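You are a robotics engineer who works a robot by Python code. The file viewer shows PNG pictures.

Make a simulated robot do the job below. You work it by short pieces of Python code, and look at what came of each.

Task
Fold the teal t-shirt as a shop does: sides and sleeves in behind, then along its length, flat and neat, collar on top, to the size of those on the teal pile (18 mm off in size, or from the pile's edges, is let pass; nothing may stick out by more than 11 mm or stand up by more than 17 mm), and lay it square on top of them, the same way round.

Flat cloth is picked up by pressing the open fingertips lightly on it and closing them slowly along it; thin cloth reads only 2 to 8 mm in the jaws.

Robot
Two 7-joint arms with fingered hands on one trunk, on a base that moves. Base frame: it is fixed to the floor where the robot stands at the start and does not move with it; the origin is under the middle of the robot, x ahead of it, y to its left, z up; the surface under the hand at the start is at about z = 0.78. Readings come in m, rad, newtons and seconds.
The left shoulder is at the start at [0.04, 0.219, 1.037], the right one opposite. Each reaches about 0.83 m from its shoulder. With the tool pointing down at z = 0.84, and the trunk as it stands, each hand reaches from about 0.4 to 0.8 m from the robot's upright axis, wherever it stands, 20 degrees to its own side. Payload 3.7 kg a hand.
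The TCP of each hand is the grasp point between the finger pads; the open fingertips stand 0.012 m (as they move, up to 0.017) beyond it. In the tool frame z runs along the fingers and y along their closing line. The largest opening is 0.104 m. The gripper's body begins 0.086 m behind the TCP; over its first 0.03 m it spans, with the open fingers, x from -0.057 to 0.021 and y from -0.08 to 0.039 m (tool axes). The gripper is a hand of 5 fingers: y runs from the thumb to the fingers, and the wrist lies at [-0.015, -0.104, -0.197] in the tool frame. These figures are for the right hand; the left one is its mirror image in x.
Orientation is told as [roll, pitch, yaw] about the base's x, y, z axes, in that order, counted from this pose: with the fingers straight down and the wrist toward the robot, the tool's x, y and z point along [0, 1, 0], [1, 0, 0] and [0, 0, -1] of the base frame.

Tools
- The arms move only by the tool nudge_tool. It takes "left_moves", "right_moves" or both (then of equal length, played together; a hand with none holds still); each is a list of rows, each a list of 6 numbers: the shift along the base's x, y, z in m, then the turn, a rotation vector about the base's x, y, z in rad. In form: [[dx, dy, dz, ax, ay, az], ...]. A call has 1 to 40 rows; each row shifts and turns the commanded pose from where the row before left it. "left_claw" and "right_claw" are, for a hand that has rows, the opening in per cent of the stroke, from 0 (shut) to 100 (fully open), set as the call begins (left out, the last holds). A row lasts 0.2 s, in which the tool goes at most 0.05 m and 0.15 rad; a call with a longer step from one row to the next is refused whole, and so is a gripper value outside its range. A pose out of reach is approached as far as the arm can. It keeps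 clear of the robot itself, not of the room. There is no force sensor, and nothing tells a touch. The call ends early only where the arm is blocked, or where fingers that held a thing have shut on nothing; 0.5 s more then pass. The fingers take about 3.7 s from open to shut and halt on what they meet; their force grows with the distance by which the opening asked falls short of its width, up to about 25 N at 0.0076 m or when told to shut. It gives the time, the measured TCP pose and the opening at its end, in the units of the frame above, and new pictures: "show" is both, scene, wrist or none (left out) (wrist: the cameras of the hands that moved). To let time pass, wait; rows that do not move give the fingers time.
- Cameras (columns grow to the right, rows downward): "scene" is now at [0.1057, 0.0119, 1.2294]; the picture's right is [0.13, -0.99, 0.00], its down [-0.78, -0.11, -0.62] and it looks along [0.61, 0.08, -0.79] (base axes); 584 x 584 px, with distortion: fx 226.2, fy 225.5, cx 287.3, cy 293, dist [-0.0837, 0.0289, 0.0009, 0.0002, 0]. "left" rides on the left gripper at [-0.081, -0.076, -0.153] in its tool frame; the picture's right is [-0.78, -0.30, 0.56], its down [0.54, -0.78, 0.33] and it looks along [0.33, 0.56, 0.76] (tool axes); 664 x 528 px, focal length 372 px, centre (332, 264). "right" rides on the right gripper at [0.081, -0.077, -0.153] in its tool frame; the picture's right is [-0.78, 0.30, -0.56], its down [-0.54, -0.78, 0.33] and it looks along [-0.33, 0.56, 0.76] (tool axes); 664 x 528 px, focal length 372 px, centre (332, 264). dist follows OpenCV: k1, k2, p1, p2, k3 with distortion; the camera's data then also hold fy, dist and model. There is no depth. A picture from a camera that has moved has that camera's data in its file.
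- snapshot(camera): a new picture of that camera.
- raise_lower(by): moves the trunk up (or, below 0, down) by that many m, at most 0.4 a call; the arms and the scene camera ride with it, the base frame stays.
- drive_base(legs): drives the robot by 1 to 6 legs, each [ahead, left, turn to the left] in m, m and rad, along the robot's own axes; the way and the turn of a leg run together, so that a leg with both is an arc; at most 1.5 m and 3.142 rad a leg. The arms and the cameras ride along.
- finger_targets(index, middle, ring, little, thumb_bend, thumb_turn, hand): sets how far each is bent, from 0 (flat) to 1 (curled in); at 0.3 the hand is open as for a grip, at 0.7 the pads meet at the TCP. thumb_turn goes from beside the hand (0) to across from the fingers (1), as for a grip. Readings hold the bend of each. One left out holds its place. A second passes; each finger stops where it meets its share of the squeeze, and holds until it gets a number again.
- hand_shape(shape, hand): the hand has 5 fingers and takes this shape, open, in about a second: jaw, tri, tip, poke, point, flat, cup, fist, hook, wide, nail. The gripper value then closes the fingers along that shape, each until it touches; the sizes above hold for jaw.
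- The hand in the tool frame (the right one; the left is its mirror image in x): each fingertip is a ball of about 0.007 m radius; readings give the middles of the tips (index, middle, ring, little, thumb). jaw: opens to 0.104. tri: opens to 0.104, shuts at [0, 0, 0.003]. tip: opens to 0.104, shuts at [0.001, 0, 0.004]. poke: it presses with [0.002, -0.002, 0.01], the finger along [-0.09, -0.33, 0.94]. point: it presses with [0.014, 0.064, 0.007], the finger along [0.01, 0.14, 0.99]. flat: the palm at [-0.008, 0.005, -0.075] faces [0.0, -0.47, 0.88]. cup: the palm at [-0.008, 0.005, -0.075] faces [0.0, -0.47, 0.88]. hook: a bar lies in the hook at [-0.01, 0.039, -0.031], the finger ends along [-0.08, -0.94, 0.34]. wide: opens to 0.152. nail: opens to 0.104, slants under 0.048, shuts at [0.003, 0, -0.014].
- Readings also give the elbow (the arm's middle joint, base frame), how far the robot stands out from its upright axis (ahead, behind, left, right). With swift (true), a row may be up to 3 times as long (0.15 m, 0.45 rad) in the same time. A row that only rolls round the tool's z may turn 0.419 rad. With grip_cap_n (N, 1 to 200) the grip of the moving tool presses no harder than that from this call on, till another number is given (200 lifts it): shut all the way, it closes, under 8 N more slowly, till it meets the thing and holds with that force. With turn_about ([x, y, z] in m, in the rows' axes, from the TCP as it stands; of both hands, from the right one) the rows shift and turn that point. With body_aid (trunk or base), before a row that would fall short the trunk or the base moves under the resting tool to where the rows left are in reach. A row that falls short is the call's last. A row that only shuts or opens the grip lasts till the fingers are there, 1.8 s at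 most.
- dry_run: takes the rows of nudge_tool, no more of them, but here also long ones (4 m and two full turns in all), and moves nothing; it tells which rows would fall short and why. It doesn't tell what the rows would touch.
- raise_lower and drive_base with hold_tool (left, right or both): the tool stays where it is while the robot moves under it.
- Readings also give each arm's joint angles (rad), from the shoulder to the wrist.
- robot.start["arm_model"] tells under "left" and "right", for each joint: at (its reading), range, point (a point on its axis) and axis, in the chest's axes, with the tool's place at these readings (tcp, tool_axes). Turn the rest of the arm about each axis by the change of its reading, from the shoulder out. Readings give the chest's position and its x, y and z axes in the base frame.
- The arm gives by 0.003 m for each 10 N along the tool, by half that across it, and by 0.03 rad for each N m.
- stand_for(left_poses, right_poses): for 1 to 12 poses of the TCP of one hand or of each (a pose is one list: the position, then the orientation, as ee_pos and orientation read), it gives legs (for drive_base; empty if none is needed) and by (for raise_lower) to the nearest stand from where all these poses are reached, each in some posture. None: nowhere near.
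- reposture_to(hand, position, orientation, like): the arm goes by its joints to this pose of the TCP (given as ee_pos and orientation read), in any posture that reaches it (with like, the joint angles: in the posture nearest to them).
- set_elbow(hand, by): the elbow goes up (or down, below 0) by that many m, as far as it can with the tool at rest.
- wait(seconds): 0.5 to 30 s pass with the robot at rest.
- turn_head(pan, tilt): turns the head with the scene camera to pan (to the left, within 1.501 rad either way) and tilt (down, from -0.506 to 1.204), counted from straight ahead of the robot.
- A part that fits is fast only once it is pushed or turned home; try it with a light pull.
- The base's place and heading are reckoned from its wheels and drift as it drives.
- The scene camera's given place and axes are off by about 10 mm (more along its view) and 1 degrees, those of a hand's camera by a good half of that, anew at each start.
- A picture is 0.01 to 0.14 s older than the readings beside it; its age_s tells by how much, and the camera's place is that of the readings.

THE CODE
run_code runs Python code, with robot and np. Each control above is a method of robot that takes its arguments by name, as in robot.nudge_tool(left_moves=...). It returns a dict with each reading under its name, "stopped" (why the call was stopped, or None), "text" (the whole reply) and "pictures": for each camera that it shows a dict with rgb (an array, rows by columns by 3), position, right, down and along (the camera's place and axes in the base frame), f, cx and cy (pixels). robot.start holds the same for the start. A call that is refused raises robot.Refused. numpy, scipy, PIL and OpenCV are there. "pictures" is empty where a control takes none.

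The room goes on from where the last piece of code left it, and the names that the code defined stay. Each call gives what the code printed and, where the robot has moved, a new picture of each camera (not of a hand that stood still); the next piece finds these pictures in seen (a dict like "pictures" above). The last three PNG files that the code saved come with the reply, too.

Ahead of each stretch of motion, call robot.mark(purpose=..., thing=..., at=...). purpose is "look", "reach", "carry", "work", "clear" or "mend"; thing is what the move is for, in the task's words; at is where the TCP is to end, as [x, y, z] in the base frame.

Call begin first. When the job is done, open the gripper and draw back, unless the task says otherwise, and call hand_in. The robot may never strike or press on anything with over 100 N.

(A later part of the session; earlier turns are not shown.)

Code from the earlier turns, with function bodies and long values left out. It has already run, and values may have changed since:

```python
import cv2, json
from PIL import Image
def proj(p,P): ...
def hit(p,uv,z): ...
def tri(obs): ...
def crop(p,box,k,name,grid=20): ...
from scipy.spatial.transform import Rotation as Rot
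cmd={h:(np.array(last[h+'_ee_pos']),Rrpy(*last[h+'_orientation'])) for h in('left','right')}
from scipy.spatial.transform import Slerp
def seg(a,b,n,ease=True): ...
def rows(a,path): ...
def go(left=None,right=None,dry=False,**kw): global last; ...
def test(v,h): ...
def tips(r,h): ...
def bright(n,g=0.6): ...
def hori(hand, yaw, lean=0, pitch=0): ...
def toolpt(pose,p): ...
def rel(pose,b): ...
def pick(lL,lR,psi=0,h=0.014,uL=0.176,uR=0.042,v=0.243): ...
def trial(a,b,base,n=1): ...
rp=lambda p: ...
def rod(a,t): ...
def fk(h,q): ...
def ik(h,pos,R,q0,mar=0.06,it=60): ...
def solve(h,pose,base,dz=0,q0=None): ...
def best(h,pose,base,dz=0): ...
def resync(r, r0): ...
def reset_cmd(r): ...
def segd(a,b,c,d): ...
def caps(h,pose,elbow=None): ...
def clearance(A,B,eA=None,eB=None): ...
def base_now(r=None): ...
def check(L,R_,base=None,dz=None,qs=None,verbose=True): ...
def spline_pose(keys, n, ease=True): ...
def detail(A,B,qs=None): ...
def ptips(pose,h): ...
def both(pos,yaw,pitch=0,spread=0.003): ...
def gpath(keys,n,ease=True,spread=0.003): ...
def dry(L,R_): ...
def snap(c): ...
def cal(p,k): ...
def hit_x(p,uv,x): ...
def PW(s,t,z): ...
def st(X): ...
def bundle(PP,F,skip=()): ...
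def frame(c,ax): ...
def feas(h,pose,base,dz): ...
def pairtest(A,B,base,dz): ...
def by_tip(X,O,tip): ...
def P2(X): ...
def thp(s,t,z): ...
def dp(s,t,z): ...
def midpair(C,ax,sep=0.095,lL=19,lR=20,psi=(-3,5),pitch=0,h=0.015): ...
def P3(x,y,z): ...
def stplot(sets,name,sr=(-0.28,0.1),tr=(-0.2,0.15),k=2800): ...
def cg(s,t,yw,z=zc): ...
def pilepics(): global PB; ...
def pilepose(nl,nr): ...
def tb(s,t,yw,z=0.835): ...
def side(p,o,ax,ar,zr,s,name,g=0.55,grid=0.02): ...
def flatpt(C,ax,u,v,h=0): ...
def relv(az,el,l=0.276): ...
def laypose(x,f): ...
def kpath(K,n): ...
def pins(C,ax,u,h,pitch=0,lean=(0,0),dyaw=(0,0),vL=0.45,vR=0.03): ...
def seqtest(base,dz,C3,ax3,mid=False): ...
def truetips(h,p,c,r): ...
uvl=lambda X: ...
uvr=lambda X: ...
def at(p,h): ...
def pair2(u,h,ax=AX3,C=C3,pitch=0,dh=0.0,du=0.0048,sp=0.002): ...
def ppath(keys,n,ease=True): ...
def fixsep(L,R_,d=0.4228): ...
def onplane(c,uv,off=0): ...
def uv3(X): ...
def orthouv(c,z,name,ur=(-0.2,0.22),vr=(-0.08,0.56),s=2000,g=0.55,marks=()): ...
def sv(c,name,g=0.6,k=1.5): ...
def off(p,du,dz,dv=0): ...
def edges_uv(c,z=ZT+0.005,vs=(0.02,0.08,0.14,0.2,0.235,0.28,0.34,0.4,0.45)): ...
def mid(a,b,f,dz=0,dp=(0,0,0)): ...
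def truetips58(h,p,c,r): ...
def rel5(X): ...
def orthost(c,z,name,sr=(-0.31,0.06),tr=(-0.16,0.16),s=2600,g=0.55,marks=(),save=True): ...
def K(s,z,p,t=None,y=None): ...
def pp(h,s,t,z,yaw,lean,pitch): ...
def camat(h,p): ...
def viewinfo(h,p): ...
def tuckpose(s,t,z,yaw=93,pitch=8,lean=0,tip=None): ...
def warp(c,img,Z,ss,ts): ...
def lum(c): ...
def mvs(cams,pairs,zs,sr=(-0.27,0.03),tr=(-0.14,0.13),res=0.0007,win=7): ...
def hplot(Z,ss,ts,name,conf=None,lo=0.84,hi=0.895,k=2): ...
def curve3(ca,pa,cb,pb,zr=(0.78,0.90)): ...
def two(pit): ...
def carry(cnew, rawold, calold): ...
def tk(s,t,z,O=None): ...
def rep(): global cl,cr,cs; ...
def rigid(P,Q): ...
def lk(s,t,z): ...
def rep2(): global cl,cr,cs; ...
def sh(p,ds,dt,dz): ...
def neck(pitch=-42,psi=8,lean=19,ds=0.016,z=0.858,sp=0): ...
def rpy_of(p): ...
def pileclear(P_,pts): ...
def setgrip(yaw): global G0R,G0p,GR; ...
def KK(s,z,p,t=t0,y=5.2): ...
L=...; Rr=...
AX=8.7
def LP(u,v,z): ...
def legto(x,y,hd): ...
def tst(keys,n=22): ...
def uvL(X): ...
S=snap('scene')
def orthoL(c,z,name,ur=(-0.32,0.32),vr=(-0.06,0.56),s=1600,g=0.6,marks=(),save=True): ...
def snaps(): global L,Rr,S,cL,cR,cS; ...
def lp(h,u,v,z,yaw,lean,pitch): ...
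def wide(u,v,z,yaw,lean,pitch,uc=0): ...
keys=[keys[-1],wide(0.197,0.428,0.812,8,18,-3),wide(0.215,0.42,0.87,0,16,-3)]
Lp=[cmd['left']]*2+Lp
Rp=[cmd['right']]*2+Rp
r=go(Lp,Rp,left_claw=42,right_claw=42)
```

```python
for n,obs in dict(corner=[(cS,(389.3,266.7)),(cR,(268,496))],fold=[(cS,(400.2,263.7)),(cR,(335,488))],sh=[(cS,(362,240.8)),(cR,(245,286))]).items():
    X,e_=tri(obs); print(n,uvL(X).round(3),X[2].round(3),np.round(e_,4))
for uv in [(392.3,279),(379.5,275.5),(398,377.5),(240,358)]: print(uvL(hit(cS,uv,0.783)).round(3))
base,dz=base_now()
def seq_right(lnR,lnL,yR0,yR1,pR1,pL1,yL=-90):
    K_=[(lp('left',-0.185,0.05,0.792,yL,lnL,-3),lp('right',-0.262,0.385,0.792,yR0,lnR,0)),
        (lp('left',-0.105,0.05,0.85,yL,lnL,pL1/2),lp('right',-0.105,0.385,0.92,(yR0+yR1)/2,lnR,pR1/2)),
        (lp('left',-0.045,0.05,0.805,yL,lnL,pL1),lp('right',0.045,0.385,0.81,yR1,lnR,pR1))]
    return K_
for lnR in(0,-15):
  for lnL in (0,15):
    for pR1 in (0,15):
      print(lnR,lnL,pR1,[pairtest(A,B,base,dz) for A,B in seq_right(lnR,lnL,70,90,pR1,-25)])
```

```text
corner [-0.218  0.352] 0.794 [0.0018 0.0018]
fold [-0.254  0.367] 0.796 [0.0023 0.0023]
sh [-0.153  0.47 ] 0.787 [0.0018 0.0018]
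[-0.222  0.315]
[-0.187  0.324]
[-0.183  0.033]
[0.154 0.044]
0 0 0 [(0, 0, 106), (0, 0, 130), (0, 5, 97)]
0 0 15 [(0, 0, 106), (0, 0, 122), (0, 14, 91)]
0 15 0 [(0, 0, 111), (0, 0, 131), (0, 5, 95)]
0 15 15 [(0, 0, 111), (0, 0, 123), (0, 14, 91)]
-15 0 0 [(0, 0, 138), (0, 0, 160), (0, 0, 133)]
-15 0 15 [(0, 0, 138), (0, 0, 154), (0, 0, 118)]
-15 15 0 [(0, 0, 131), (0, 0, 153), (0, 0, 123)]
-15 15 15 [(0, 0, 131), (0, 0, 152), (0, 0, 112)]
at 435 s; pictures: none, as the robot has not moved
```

```python
print(r['right_fingertips'],r['left_fingertips'])
tR=np.array(r['right_fingertips']); tL=np.array(r['left_fingertips'])
OR=hori('right',AX+68,-8,8)
fm=(tR[0]+tR[1])/2
B=by_tip(LP(-0.192,0.36,0.825),OR,fm)
A=lp('left',-0.183,0.052,0.835,-90,5,-4)
Lp=spline_pose([(0,cmd['left']),(0.5,mid(cmd['left'],A,0.5,dz=0.04,dp=(0.02,0.02,0))),(1,A)],20); Rp=spline_pose([(0,cmd['right']),(0.5,mid(cmd['right'],B,0.6,dz=0.015)),(1,B)],20)
print(np.abs(np.array(rows(cmd['left'],Lp))).max(0),np.abs(np.array(rows(cmd['right'],Rp))).max(0))
o,q=check(Lp,Rp); print(q); d=dry(Lp,Rp); print(d)
if 'every row' in d:
    robot.mark(purpose='reach',thing='teal t-shirt',at=[float(x) for x in B[0]])
    r=go(Lp,Rp,left_claw=45,right_claw=45); print(r['right_joint angles'],r['left_joint angles'],r['left_elbow'],r['right_elbow'])
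    snaps()
    a=orthoL(cL,0.785,'',ur=(-0.28,-0.03),vr=(-0.05,0.20),s=2400,save=False,marks=tips(r,'left')[[0,1,4]]); b=orthoL(cR,0.79,'',ur=(-0.33,-0.08),vr=(0.27,0.52),s=2400,save=False,marks=tips(r,'right')[[0,1,4]]); Image.fromarray(np.hstack([a,b])).save('o2.png')
```

```text
[[0.0092, 0.0285, 0.0038], [-0.0086, 0.029, 0.0041], [-0.0243, -0.0074, -0.0547], [-0.0361, -0.0081, -0.0622], [0.0003, -0.0305, 0.003]] [[-0.0099, 0.0288, 0.004], [0.009, 0.0286, 0.0036], [0.0254, -0.0069, -0.055], [0.0362, -0.0092, -0.0623], [0.0005, -0.0305, 0.0043]]
[0.01971614 0.02851407 0.00768402 0.00996742 0.00881474 0.09691831] [0.00473019 0.0009162  0.00361655 0.03156208 0.01050423 0.08056891]
[(0, 0, 312), (0, 0, 307), (0, 0, 300), (0, 0, 293), (0, 0, 286), (0, 0, 280), (0, 0, 273), (0, 0, 252), (0, 0, 227), (0, 0, 200), (0, 0, 174), (0, 0, 150), (0, 0, 127), (0, 0, 109), (0, 0, 97), (0, 0, 91), (0, 0, 92), (0, 0, 97), (0, 0, 105), (0, 0, 114)]
{'left': array([ 1.64371772, -0.00287699, -1.73407968,  1.77486786,  1.47694443,
       -0.68384814,  0.33331908]), 'right': array([ 1.5757438 ,  0.74876705, -1.61400307,  1.24757859,  1.8611773 ,
       -1.08404087, -0.85325038])}
every row is in reach
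t 440.4 stopped None
left [ 0.3876 -0.1291  0.837 ] err mm [-1.5 -1.1  2. ] rot [-0.002 -0.001 -0.   ] gap 0.0468 bend [0.52, 0.52, 0.95, 0.96, 0.52, 1.0]
right [ 0.6866 -0.1189  0.8344] err mm [-1.6 -1.5  1.5] rot [0.004 0.001 0.003] gap 0.0452 bend [0.52, 0.52, 0.95, 0.96, 0.52, 1.0]
[1.583, 0.766, -1.614, 1.269, 1.862, -1.084, -0.846] [1.646, -0.003, -1.726, 1.784, 1.47, -0.689, 0.342] [0.4052, 0.283, 1.0739] [0.405, -0.3431, 1.0551]
at 440 s; pictures: scene, right, left, o2.png
```

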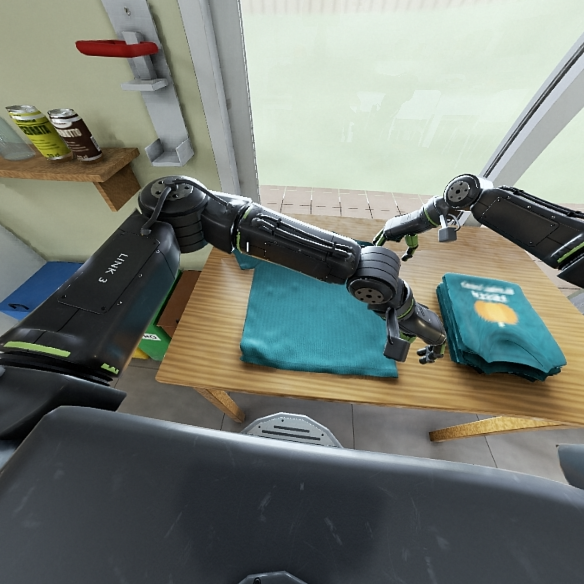

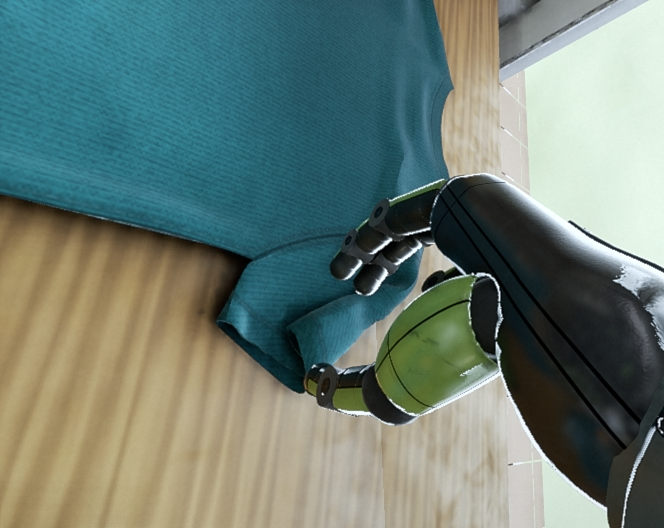

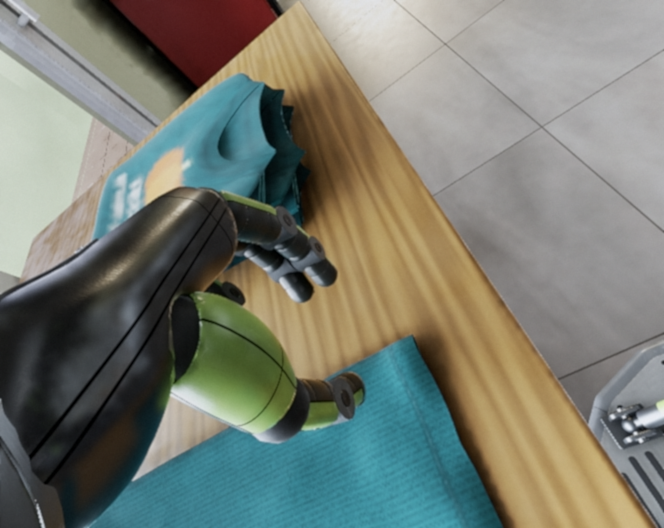

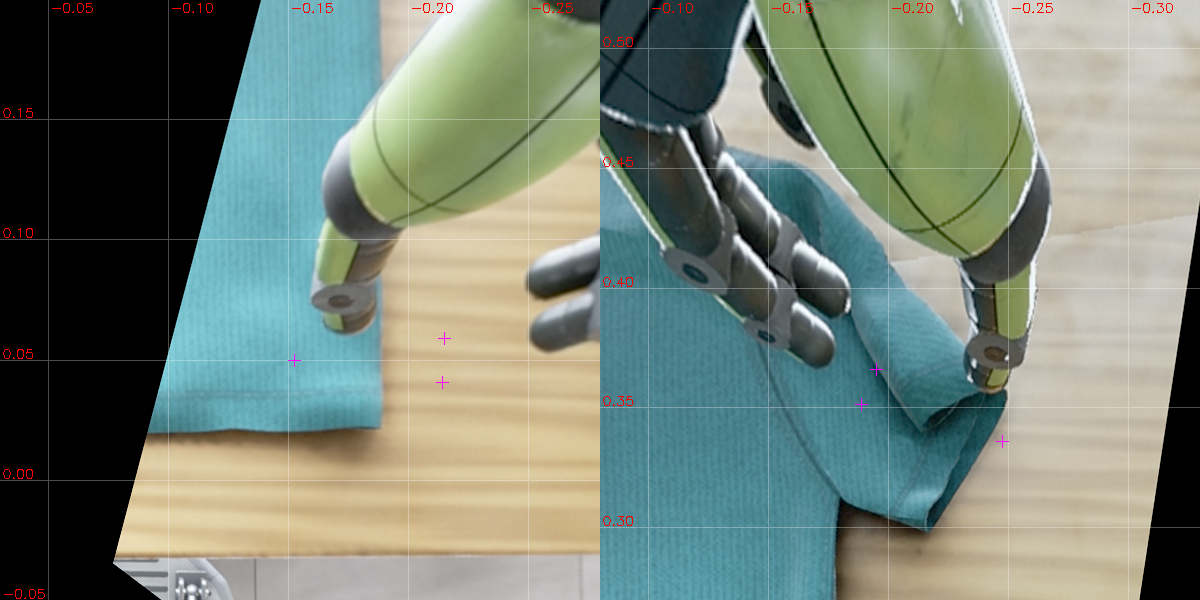

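```python
tR=np.array(r['right_fingertips']); fm=(tR[0]+tR[1])/2
OR=hori('right',AX+68,-3,8)
P=lambda u,v,z: by_tip(LP(u,v,z),OR,fm)
keys=[(0,cmd['right']),(0.25,P(-0.178,0.353,0.803)),(0.38,P(-0.186,0.358,0.7945)),(0.75,P(-0.245,0.405,0.7945)),(0.88,P(-0.262,0.415,0.803)),(1,P(-0.258,0.40,0.822))]
Rp=spline_pose(keys,14)
robot.mark(purpose='work',thing='teal t-shirt sleeve',at=[float(x) for x in Rp[-1][0]])
r=go(None,Rp)
snaps(); b=orthoL(cR,0.785,'o2.png',ur=(-0.35,-0.08),vr=(0.25,0.52),s=2400,marks=tips(r,'right')[[0,1,4]]); orthoL(cS,0.785,'o.png',ur=(-0.35,-0.08),vr=(0.25,0.52),s=2400)
```

```text
t 443.6 stopped None
left [ 0.3874 -0.1293  0.837 ] err mm [-1.7 -1.3  2. ] rot [-0.002 -0.001 -0.   ] gap 0.0468 bend [0.52, 0.52, 0.95, 0.96, 0.52, 1.0]
right [ 0.7358 -0.1801  0.8313] err mm [-1.8 -2.1  1.3] rot [ 0.    -0.002  0.001] gap 0.0452 bend [0.52, 0.52, 0.95, 0.96, 0.52, 1.0]
at 444 s; pictures: scene, right, o2.png, o.png
```

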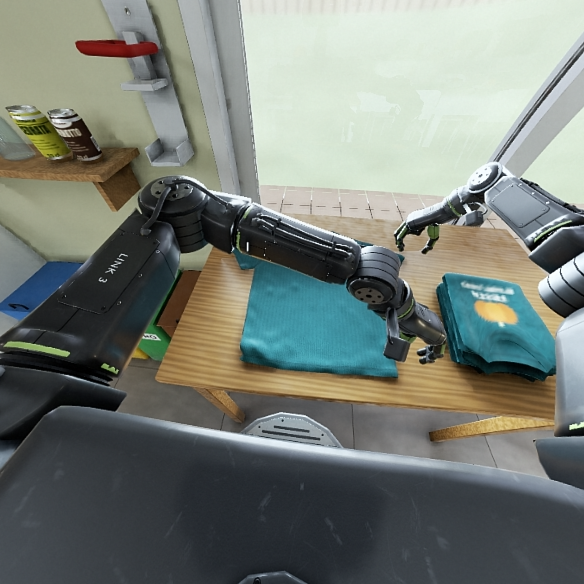

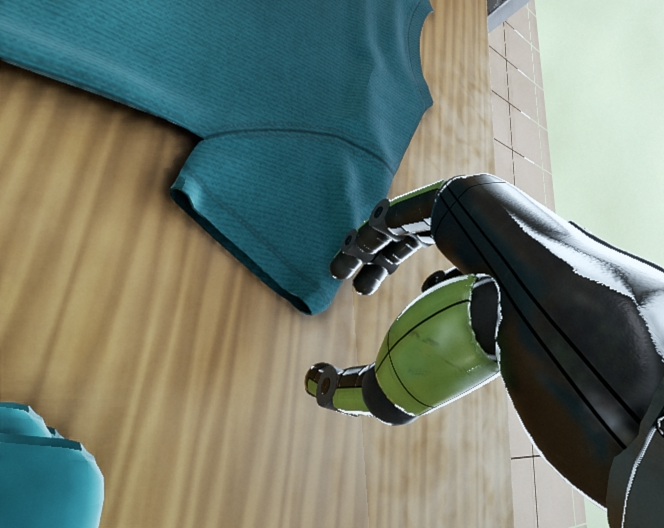

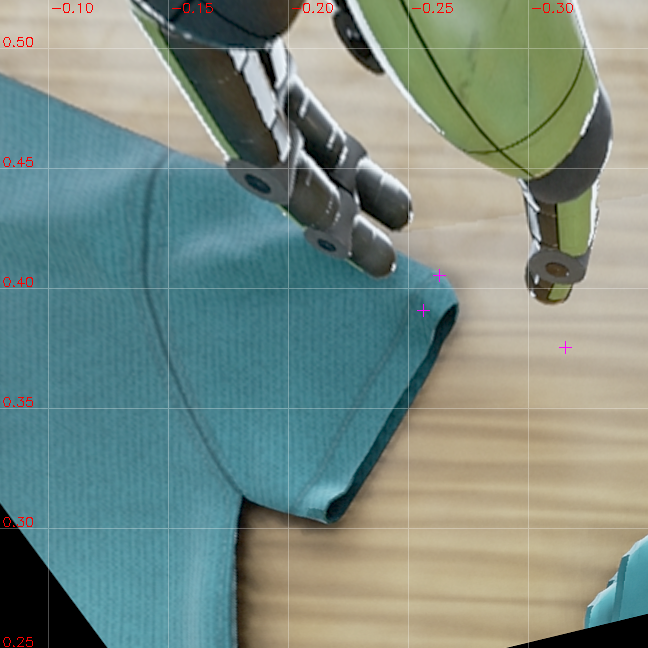

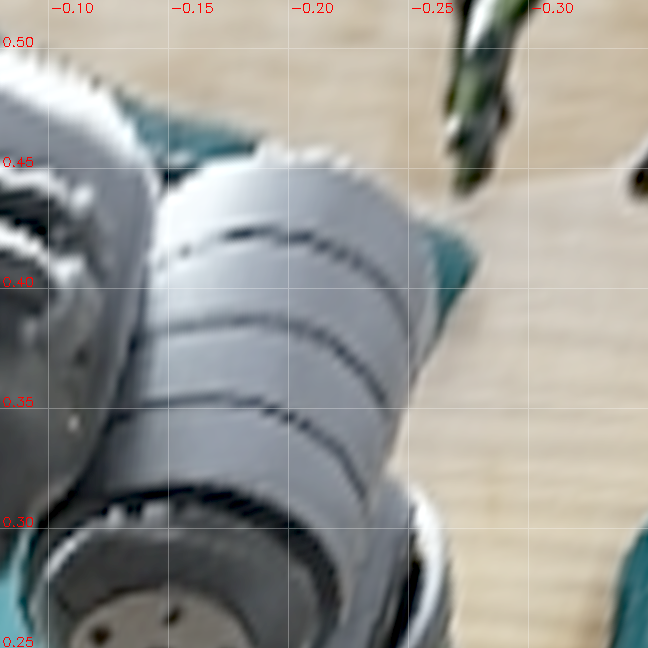

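```python
for h,c,c0 in(('right',cR,Rr),('left',cL,L)):
    T=tips(r,h)[[0,1,4]]; print(h,proj(c,T).round(0).tolist(),proj(c0,T).round(0).tolist())
def mk(c,T,box,name):
    x0,y0,x1,y1=box; im=(255*(c['rgb']/255.)**0.6).astype(np.uint8)[y0:y1,x0:x1]; k=4; im=cv2.resize(im,None,fx=k,fy=k,interpolation=cv2.INTER_CUBIC)
    for X in T:
        p=proj(c,X); rad=0.007*372/((X-c['position'])@c['along']); cv2.circle(im,(int((p[0]-x0+.5)*k),int((p[1]-y0+.5)*k)),int(rad*k),(255,0,255),1)
    return im
Image.fromarray(np.hstack([mk(cL,tips(r,'left')[[0,1,4]],(260,230,400,430),''),mk(cR,tips(r,'right')[[0,1,4]],(280,230,420,430),'')])).save('c.png')
```

```text
right [[343.0, 282.0], [366.0, 298.0], [320.0, 399.0]] [[333.0, 278.0], [356.0, 294.0], [309.0, 394.0]]
left [[329.0, 281.0], [305.0, 298.0], [352.0, 399.0]] [[331.0, 278.0], [307.0, 295.0], [354.0, 395.0]]
at 444 s; pictures: c.png
```

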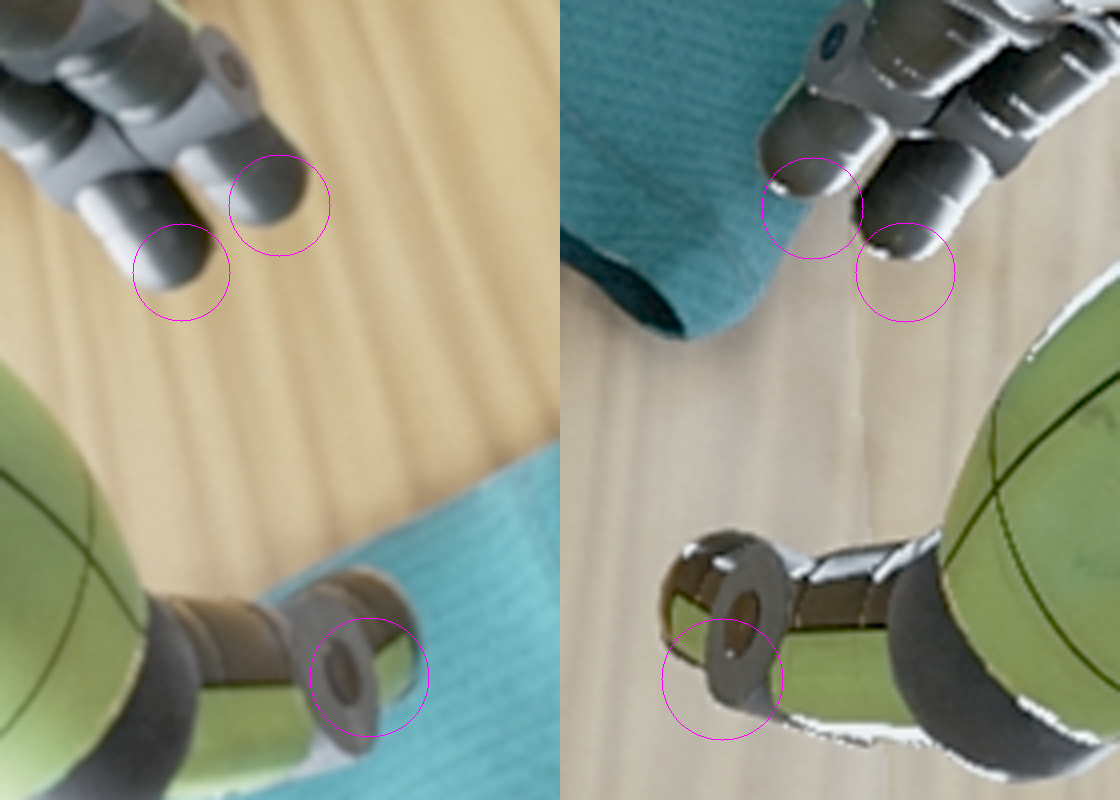

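```python
tR=np.array(r['right_fingertips']); fm=(tR[0]+tR[1])/2; tL=np.array(r['left_fingertips'])
OR=hori('right',AX+66,0,-2); OL=hori('left',AX-90,2,-1)
B=by_tip(LP(-0.243,0.387,0.7875),OR,fm); A=by_tip(LP(-0.157,0.042,0.786),OL,tL[4])
Rp=spline_pose([(0,cmd['right']),(0.6,(B[0]+[0,0,0.014],B[1])),(1,B)],6); Lp=spline_pose([(0,cmd['left']),(0.6,(A[0]+[0,0,0.014],A[1])),(1,A)],6)
robot.mark(purpose='reach',thing='teal t-shirt',at=[float(x) for x in B[0]])
r=go(Lp,Rp); print(tips(r,'left')[[0,1,4],2],tips(r,'right')[[0,1,4],2])
snaps(); sv(L,'l.png',k=1.2); sv(Rr,'r.png',k=1.2)
```

```text
t 445.2 stopped None
left [ 0.3787 -0.1357  0.7928] err mm [-1.6 -1.1  3.6] rot [ 0.001  0.003 -0.002] gap 0.0472 bend [0.52, 0.52, 0.95, 0.96, 0.52, 1.0]
right [ 0.7198 -0.1671  0.7944] err mm [-1.6 -1.3  4.2] rot [ 0.001 -0.002 -0.004] gap 0.0456 bend [0.52, 0.52, 0.95, 0.96, 0.52, 1.0]
[0.79024954 0.78875987 0.78961071] [0.79131474 0.79211697 0.79065465]
at 445 s; pictures: scene, right, left, l.png, r.png
```

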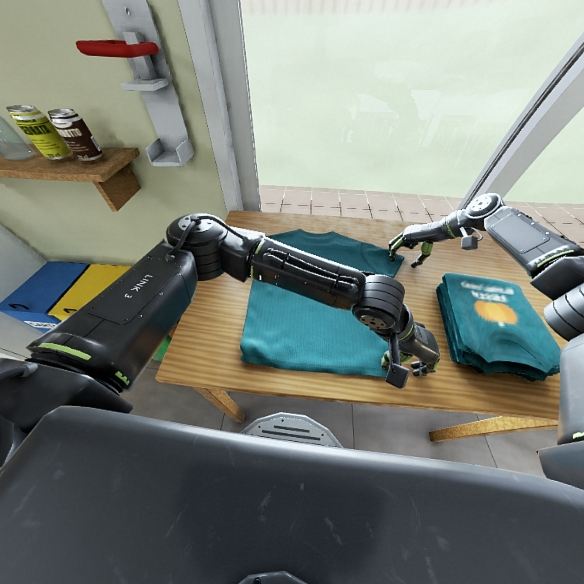

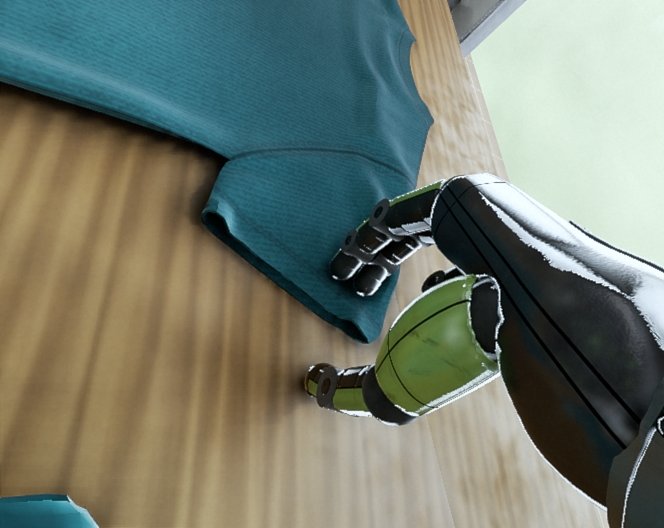

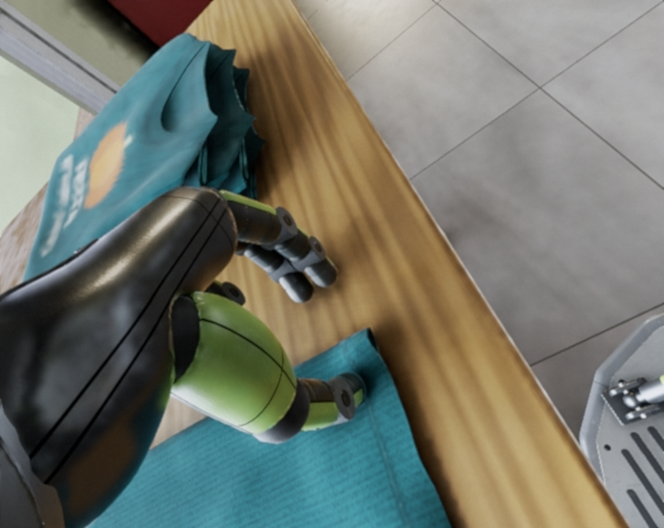

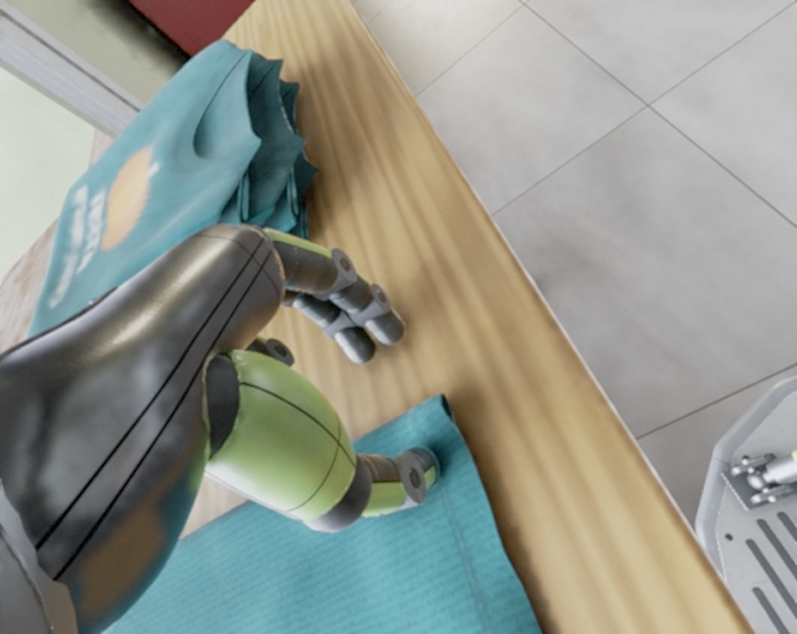

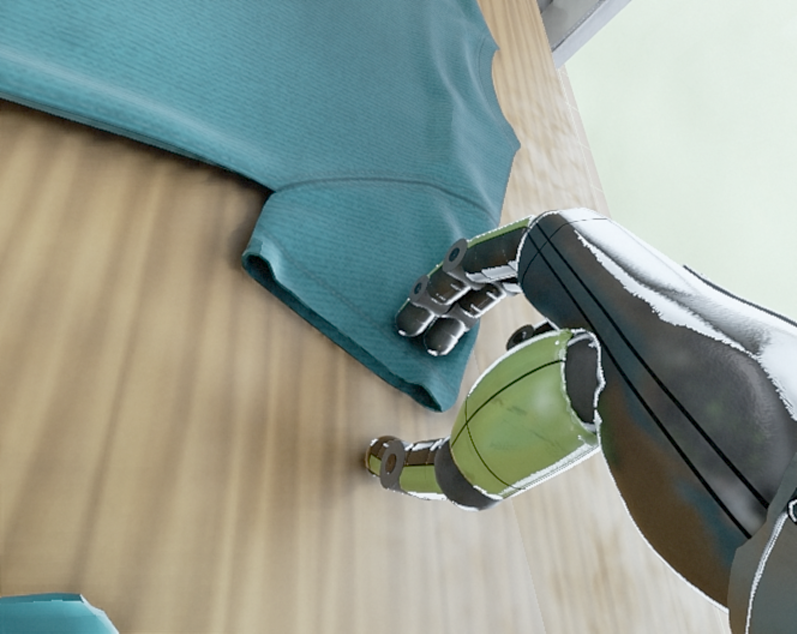

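```python
dR=OR.apply([1,0,0])*[1,1,0]; dL=-OL.apply([1,0,0])*[1,1,0]
A2=(A[0]+0.014*dL,A[1]); B2=(B[0]+0.016*dR,B[1])
r=go(seg(A,A2,9,False)+[A2],seg(B,B2,9,False)+[B2],left_claw=0,right_claw=0)
print(r['left_fingertips'],r['right_fingertips'])
snaps(); sv(L,'l.png',k=1.2); sv(Rr,'r.png',k=1.2)
```

```text
t 447.7 stopped None
left [ 0.3767 -0.123   0.793 ] err mm [-1.4 -2.3  3.8] rot [-0.001  0.001 -0.003] gap 0.0 bend [0.7, 0.71, 0.96, 0.97, 0.7, 1.0]
right [ 0.725  -0.1524  0.7944] err mm [-0.6 -2.   4.2] rot [ 0.002 -0.004 -0.004] gap 0.0 bend [0.71, 0.71, 0.97, 0.99, 0.7, 1.0]
[[-0.009, 0.0013, 0.0036], [0.0101, 0.0012, 0.0056], [0.0258, -0.0073, -0.0564], [0.0365, -0.0078, -0.0627], [-0.0002, -0.01, 0.0038]] [[0.0085, -0.0019, 0.0016], [-0.0095, 0.0011, 0.0037], [-0.025, -0.0063, -0.0585], [-0.0363, -0.0076, -0.0647], [-0.0012, -0.0102, 0.0041]]
at 448 s; pictures: scene, right, left, l.png, r.png
```

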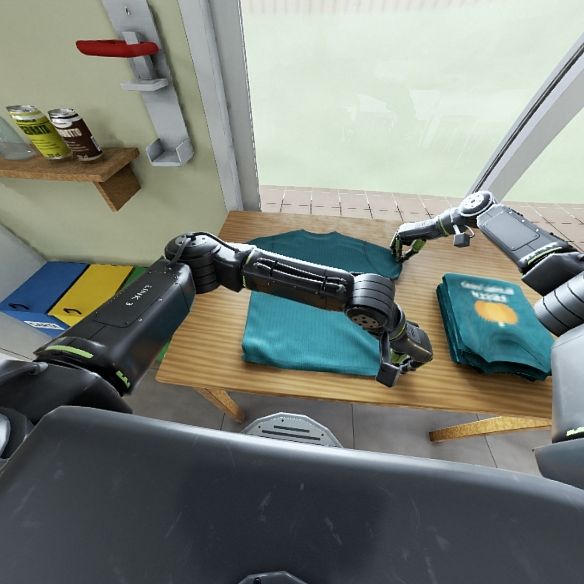

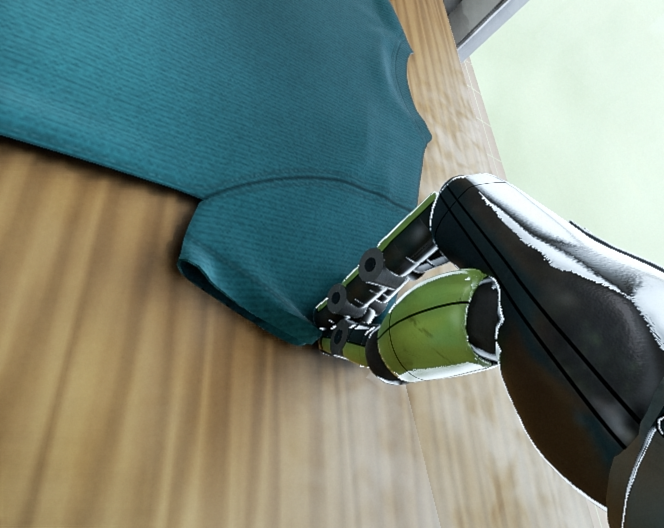

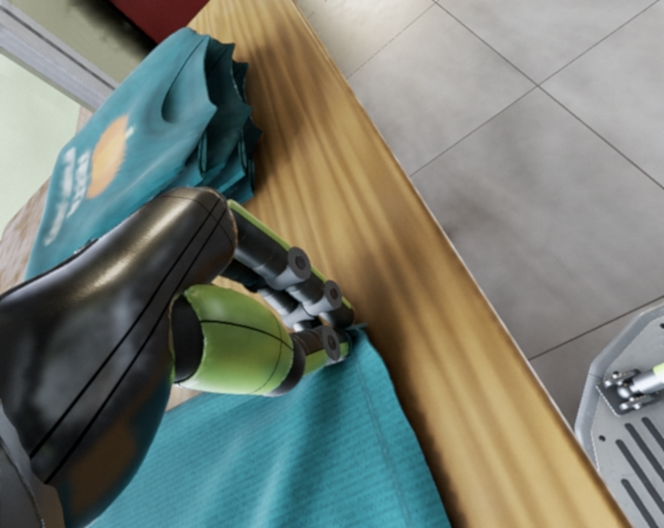

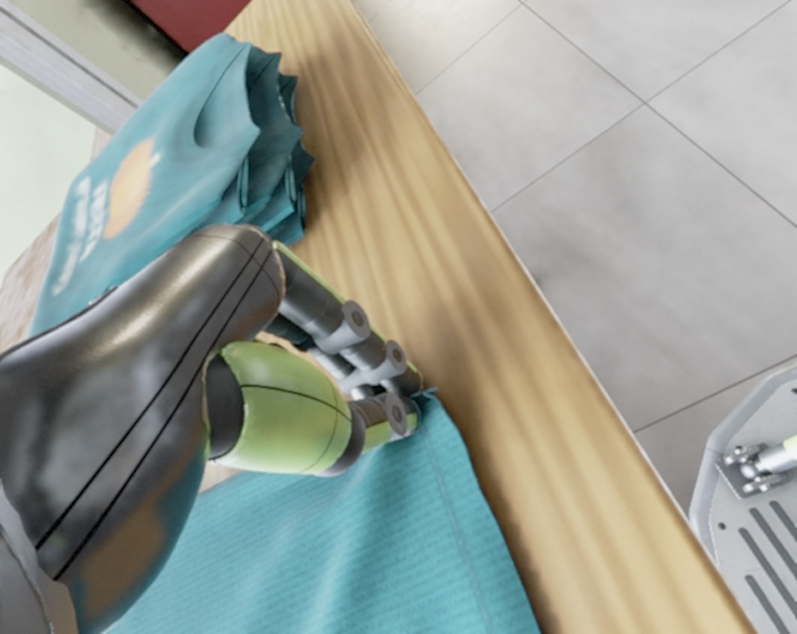

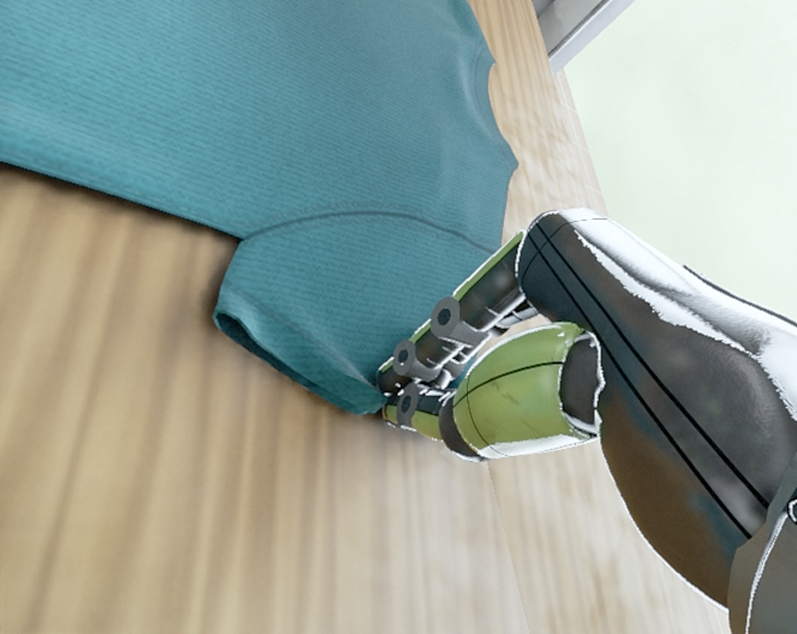

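```python
a=orthoL(cS,0.783,'',s=1400,save=False,marks=[cmd['left'][0],cmd['right'][0]]); b=orthoL(cR,0.783,'',s=1400,save=False,ur=(-0.32,0.2),marks=[cmd['left'][0],cmd['right'][0]]); Image.fromarray(np.hstack([a,b])).save('o.png')
print(uvL(cmd['left'][0]),uvL(cmd['right'][0]))
```

```text
[-0.17415041  0.04229411] [-0.25603497  0.38130592]
at 448 s; pictures: o.png
```

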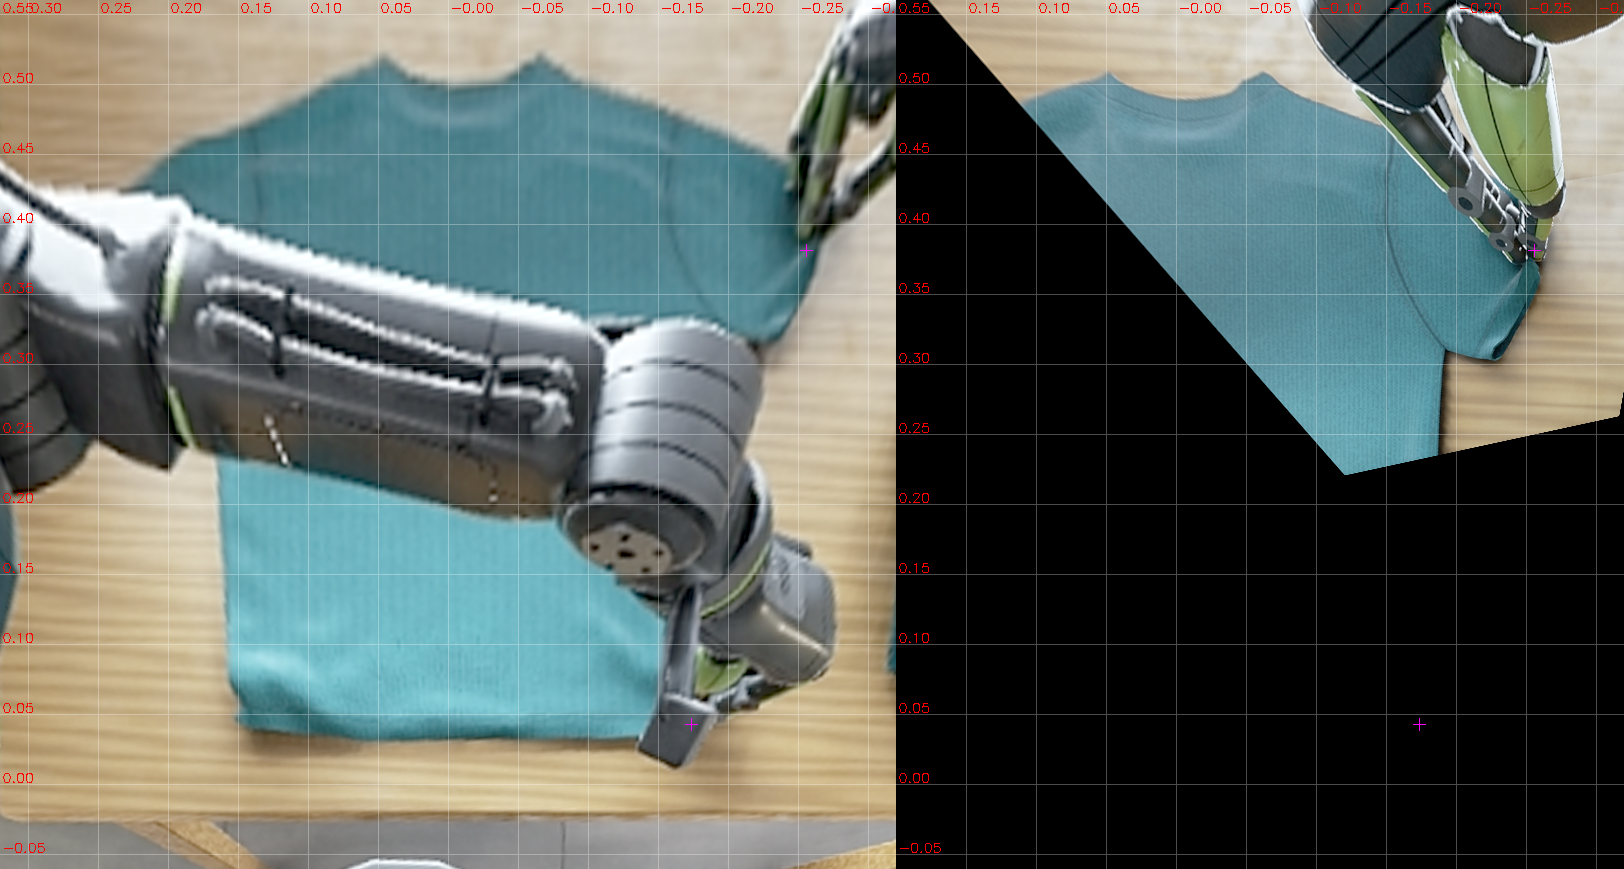

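```python
def arc(h,u1,v1,z1,H,O1,n):
    p0,O0=cmd[h]; u0,v0=uvL(p0); t=np.arange(1,n+1)/n; t=0.5*t+0.5*(3*t*t-2*t**3); sl=Slerp([0,1],Rot.concatenate([O0,O1])); out=[]
    for s in t:
        f=0.75*(1-np.cos(np.pi*s))/2+0.25*s
        out.append((LP(u0+(u1-u0)*f,v0+(v1-v0)*f,p0[2]+(z1-p0[2])*f+H*np.sin(np.pi*s)),sl(min(s,1))))
    return out
Lp=arc('left',-0.050,0.041,0.806,0.042,hori('left',AX-90,2,-25),22); Rp=arc('right',0.038,0.378,0.810,0.112,hori('right',AX+98,-12,10),22)
print(np.abs(np.array(rows(cmd['left'],Lp))).max(0),np.abs(np.array(rows(cmd['right'],Rp))).max(0))
o,q=check(Lp,Rp); d=dry(Lp,Rp); print(d)
print([round(float(np.linalg.norm(a[0]-b[0])),3) for a,b in zip(Lp,Rp)])
if 'every row' in d:
    robot.mark(purpose='work',thing='teal t-shirt',at=[float(x) for x in Rp[-1][0]])
    r=go(Lp,Rp)
    snaps(); a=orthoL(cS,0.786,'',s=1400,save=False,ur=(-0.2,0.25)); b=orthoL(cR,0.786,'',s=1400,save=False,ur=(-0.2,0.15)); c=orthoL(cL,0.786,'',s=1400,save=False,ur=(-0.2,0.15)); Image.fromarray(np.hstack([a,b,c])).save('o.png')
```

```text
[1.61779553e-03 9.88230319e-03 5.87701182e-03 2.34872134e-02
 3.59404869e-03 3.85004911e-16] [0.00385076 0.02340208 0.0146184  0.0118514  0.01218174 0.03227748]
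[(0, 0, 137), (0, 0, 140), (0, 0, 143), (0, 0, 147), (0, 0, 150), (0, 0, 154), (0, 0, 157), (0, 0, 160), (0, 0, 162), (0, 0, 163), (0, 0, 163), (0, 0, 162), (0, 0, 160), (0, 0, 157), (0, 0, 154), (0, 0, 150), (0, 0, 146), (0, 0, 142), (0, 0, 139), (0, 0, 135), (0, 0, 132), (0, 0, 130)]
every row is in reach
[0.349, 0.348, 0.348, 0.347, 0.347, 0.347, 0.346, 0.346, 0.346, 0.346, 0.346, 0.346, 0.346, 0.346, 0.346, 0.347, 0.347, 0.347, 0.348, 0.348, 0.348, 0.348]
t 453.7 stopped None
left [ 3.569e-01 -4.000e-04  8.080e-01] err mm [-1.2 -2.2  2. ] rot [-0.003 -0.002  0.004] gap 0.0 bend [0.67, 0.72, 1.0, 1.0, 0.7, 1.0]
right [0.6763 0.1388 0.8117] err mm [-1.6 -0.9  1.7] rot [-0.004  0.001 -0.001] gap 0.0 bend [0.71, 0.71, 1.0, 1.0, 0.7, 1.0]
at 454 s; pictures: scene, right, left, o.png
```

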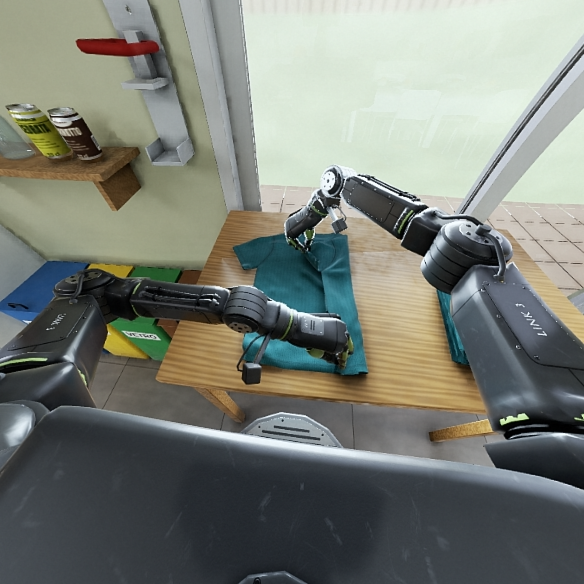

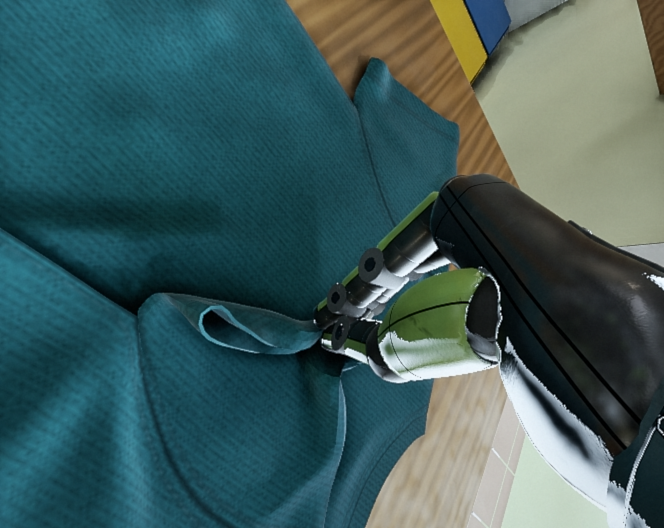

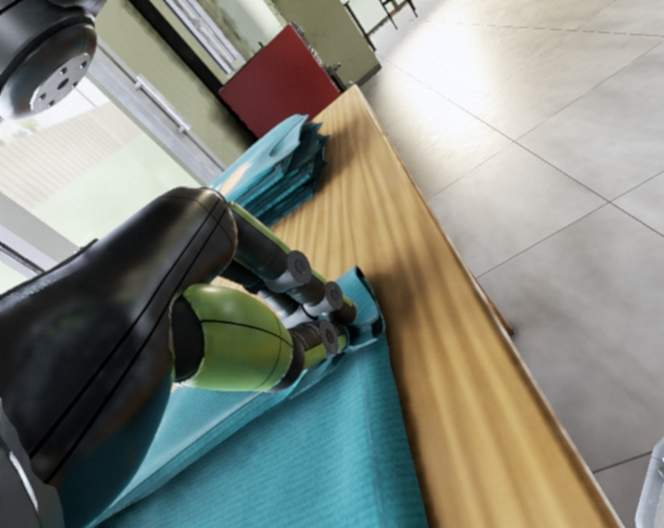

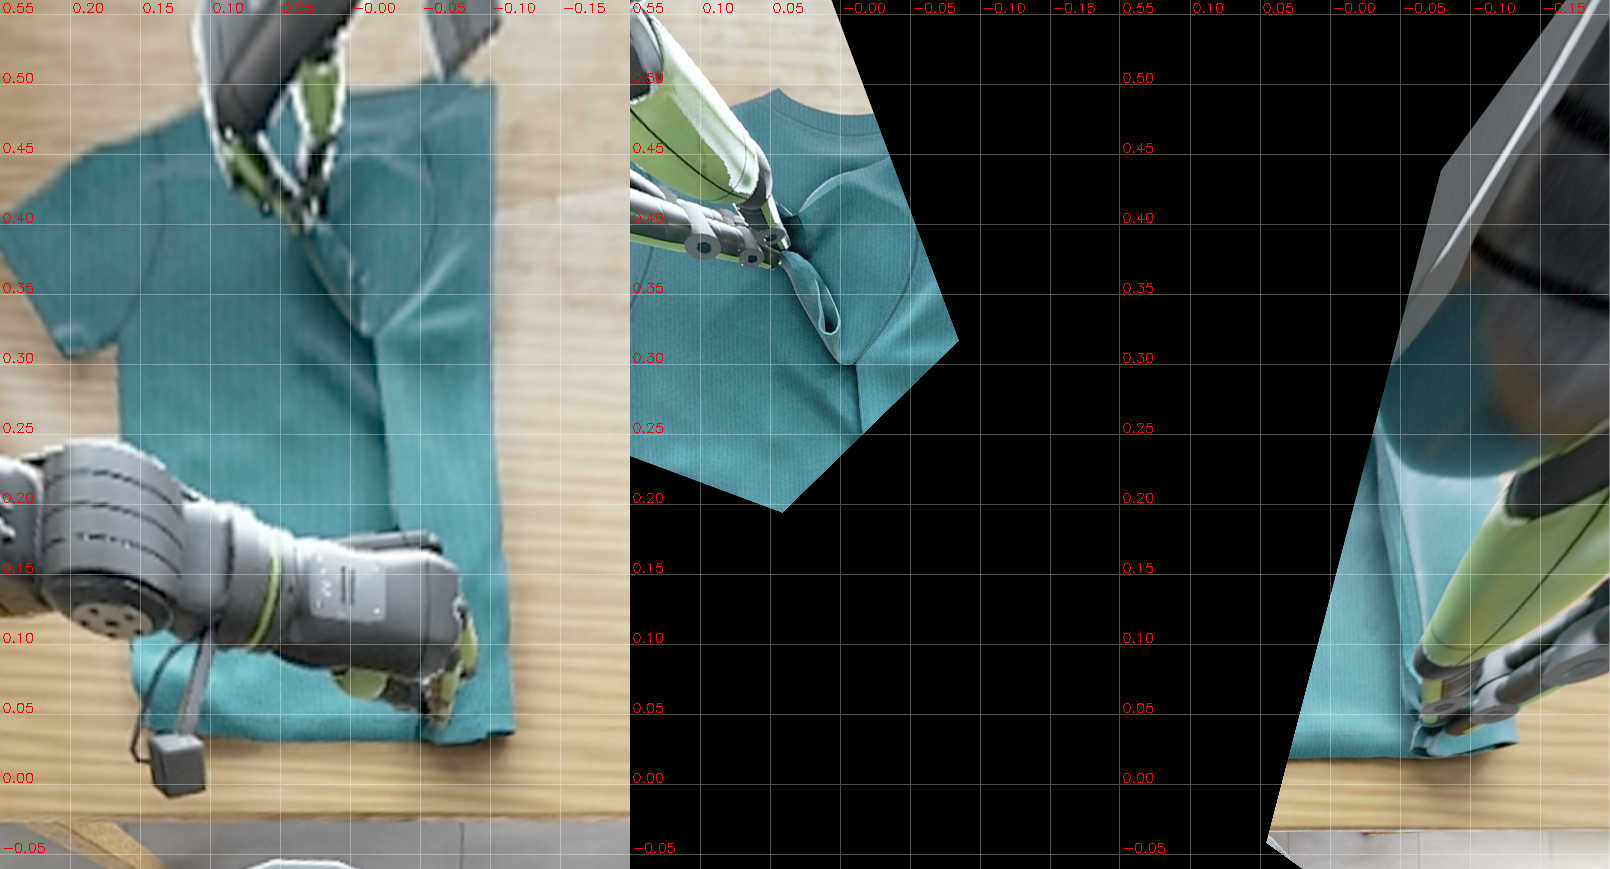

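```python
def shl(p,du,dv,dz,O=None): a=np.radians(AX); return (p[0]+np.array([dv*np.cos(a)-du*np.sin(a),dv*np.sin(a)+du*np.cos(a),dz]),p[1] if O is None else O)
A=shl(cmd['left'],0.014,0.001,0,hori('left',AX-90,2,-33)); B=shl(cmd['right'],0.002,0.002,-0.002,hori('right',AX+100,-13,16))
Lp=seg(cmd['left'],A,3); Rp=seg(cmd['right'],B,3); print(dry(Lp,Rp))
r=go(Lp,Rp)
Lp=spline_pose([(0,A),(0.3,shl(A,0.004,0,0.004)),(0.65,shl(A,0.035,0,0.012)),(1,shl(A,0.07,0,0.05))],10,False)
Rp=spline_pose([(0,B),(0.3,shl(B,0.006,0,0.001)),(0.7,shl(B,0.045,-0.008,0.005,hori('right',AX+98,-15,10))),(1,shl(B,0.055,-0.015,0.05,hori('right',AX+96,-15,2)))],10,False)
d=dry(Lp,Rp); print(d)
if 'every row' in d:
    robot.mark(purpose='clear',thing='teal t-shirt',at=[float(x) for x in Rp[-1][0]])
    r=go(Lp,Rp,left_claw=30,right_claw=30)
    snaps(); a=orthoL(cS,0.786,'',s=1400,save=False,ur=(-0.2,0.3)); b=orthoL(cR,0.786,'',s=1400,save=False,ur=(-0.15,0.15)); c=orthoL(cL,0.786,'',s=1400,save=False,ur=(-0.15,0.15)); Image.fromarray(np.hstack([a,b,c])).save('o.png')
```

```text
every row is in reach
t 458.6 stopped None
left [0.3555 0.0136 0.8088] err mm [-1.5 -2.2  2.8] rot [-0.003  0.001 -0.003] gap 0.0 bend [0.67, 0.72, 1.0, 1.0, 0.7, 1.0]
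right [0.6783 0.1404 0.8102] err mm [-1.3 -1.6  2.2] rot [ 0.001  0.    -0.   ] gap 0.0 bend [0.71, 0.71, 1.0, 1.0, 0.7, 1.0]
every row is in reach
t 461.5 stopped None
left [0.3446 0.0829 0.8586] err mm [-1.8 -2.1  2.6] rot [-0.005 -0.001 -0.002] gap 0.032 bend [0.58, 0.58, 0.95, 0.96, 0.57, 1.0]
right [0.6554 0.1929 0.8598] err mm [-1.  -1.2  1.8] rot [-0.002 -0.006  0.004] gap 0.0328 bend [0.58, 0.58, 0.95, 0.96, 0.57, 1.0]
at 462 s; pictures: scene, right, left, o.png
```

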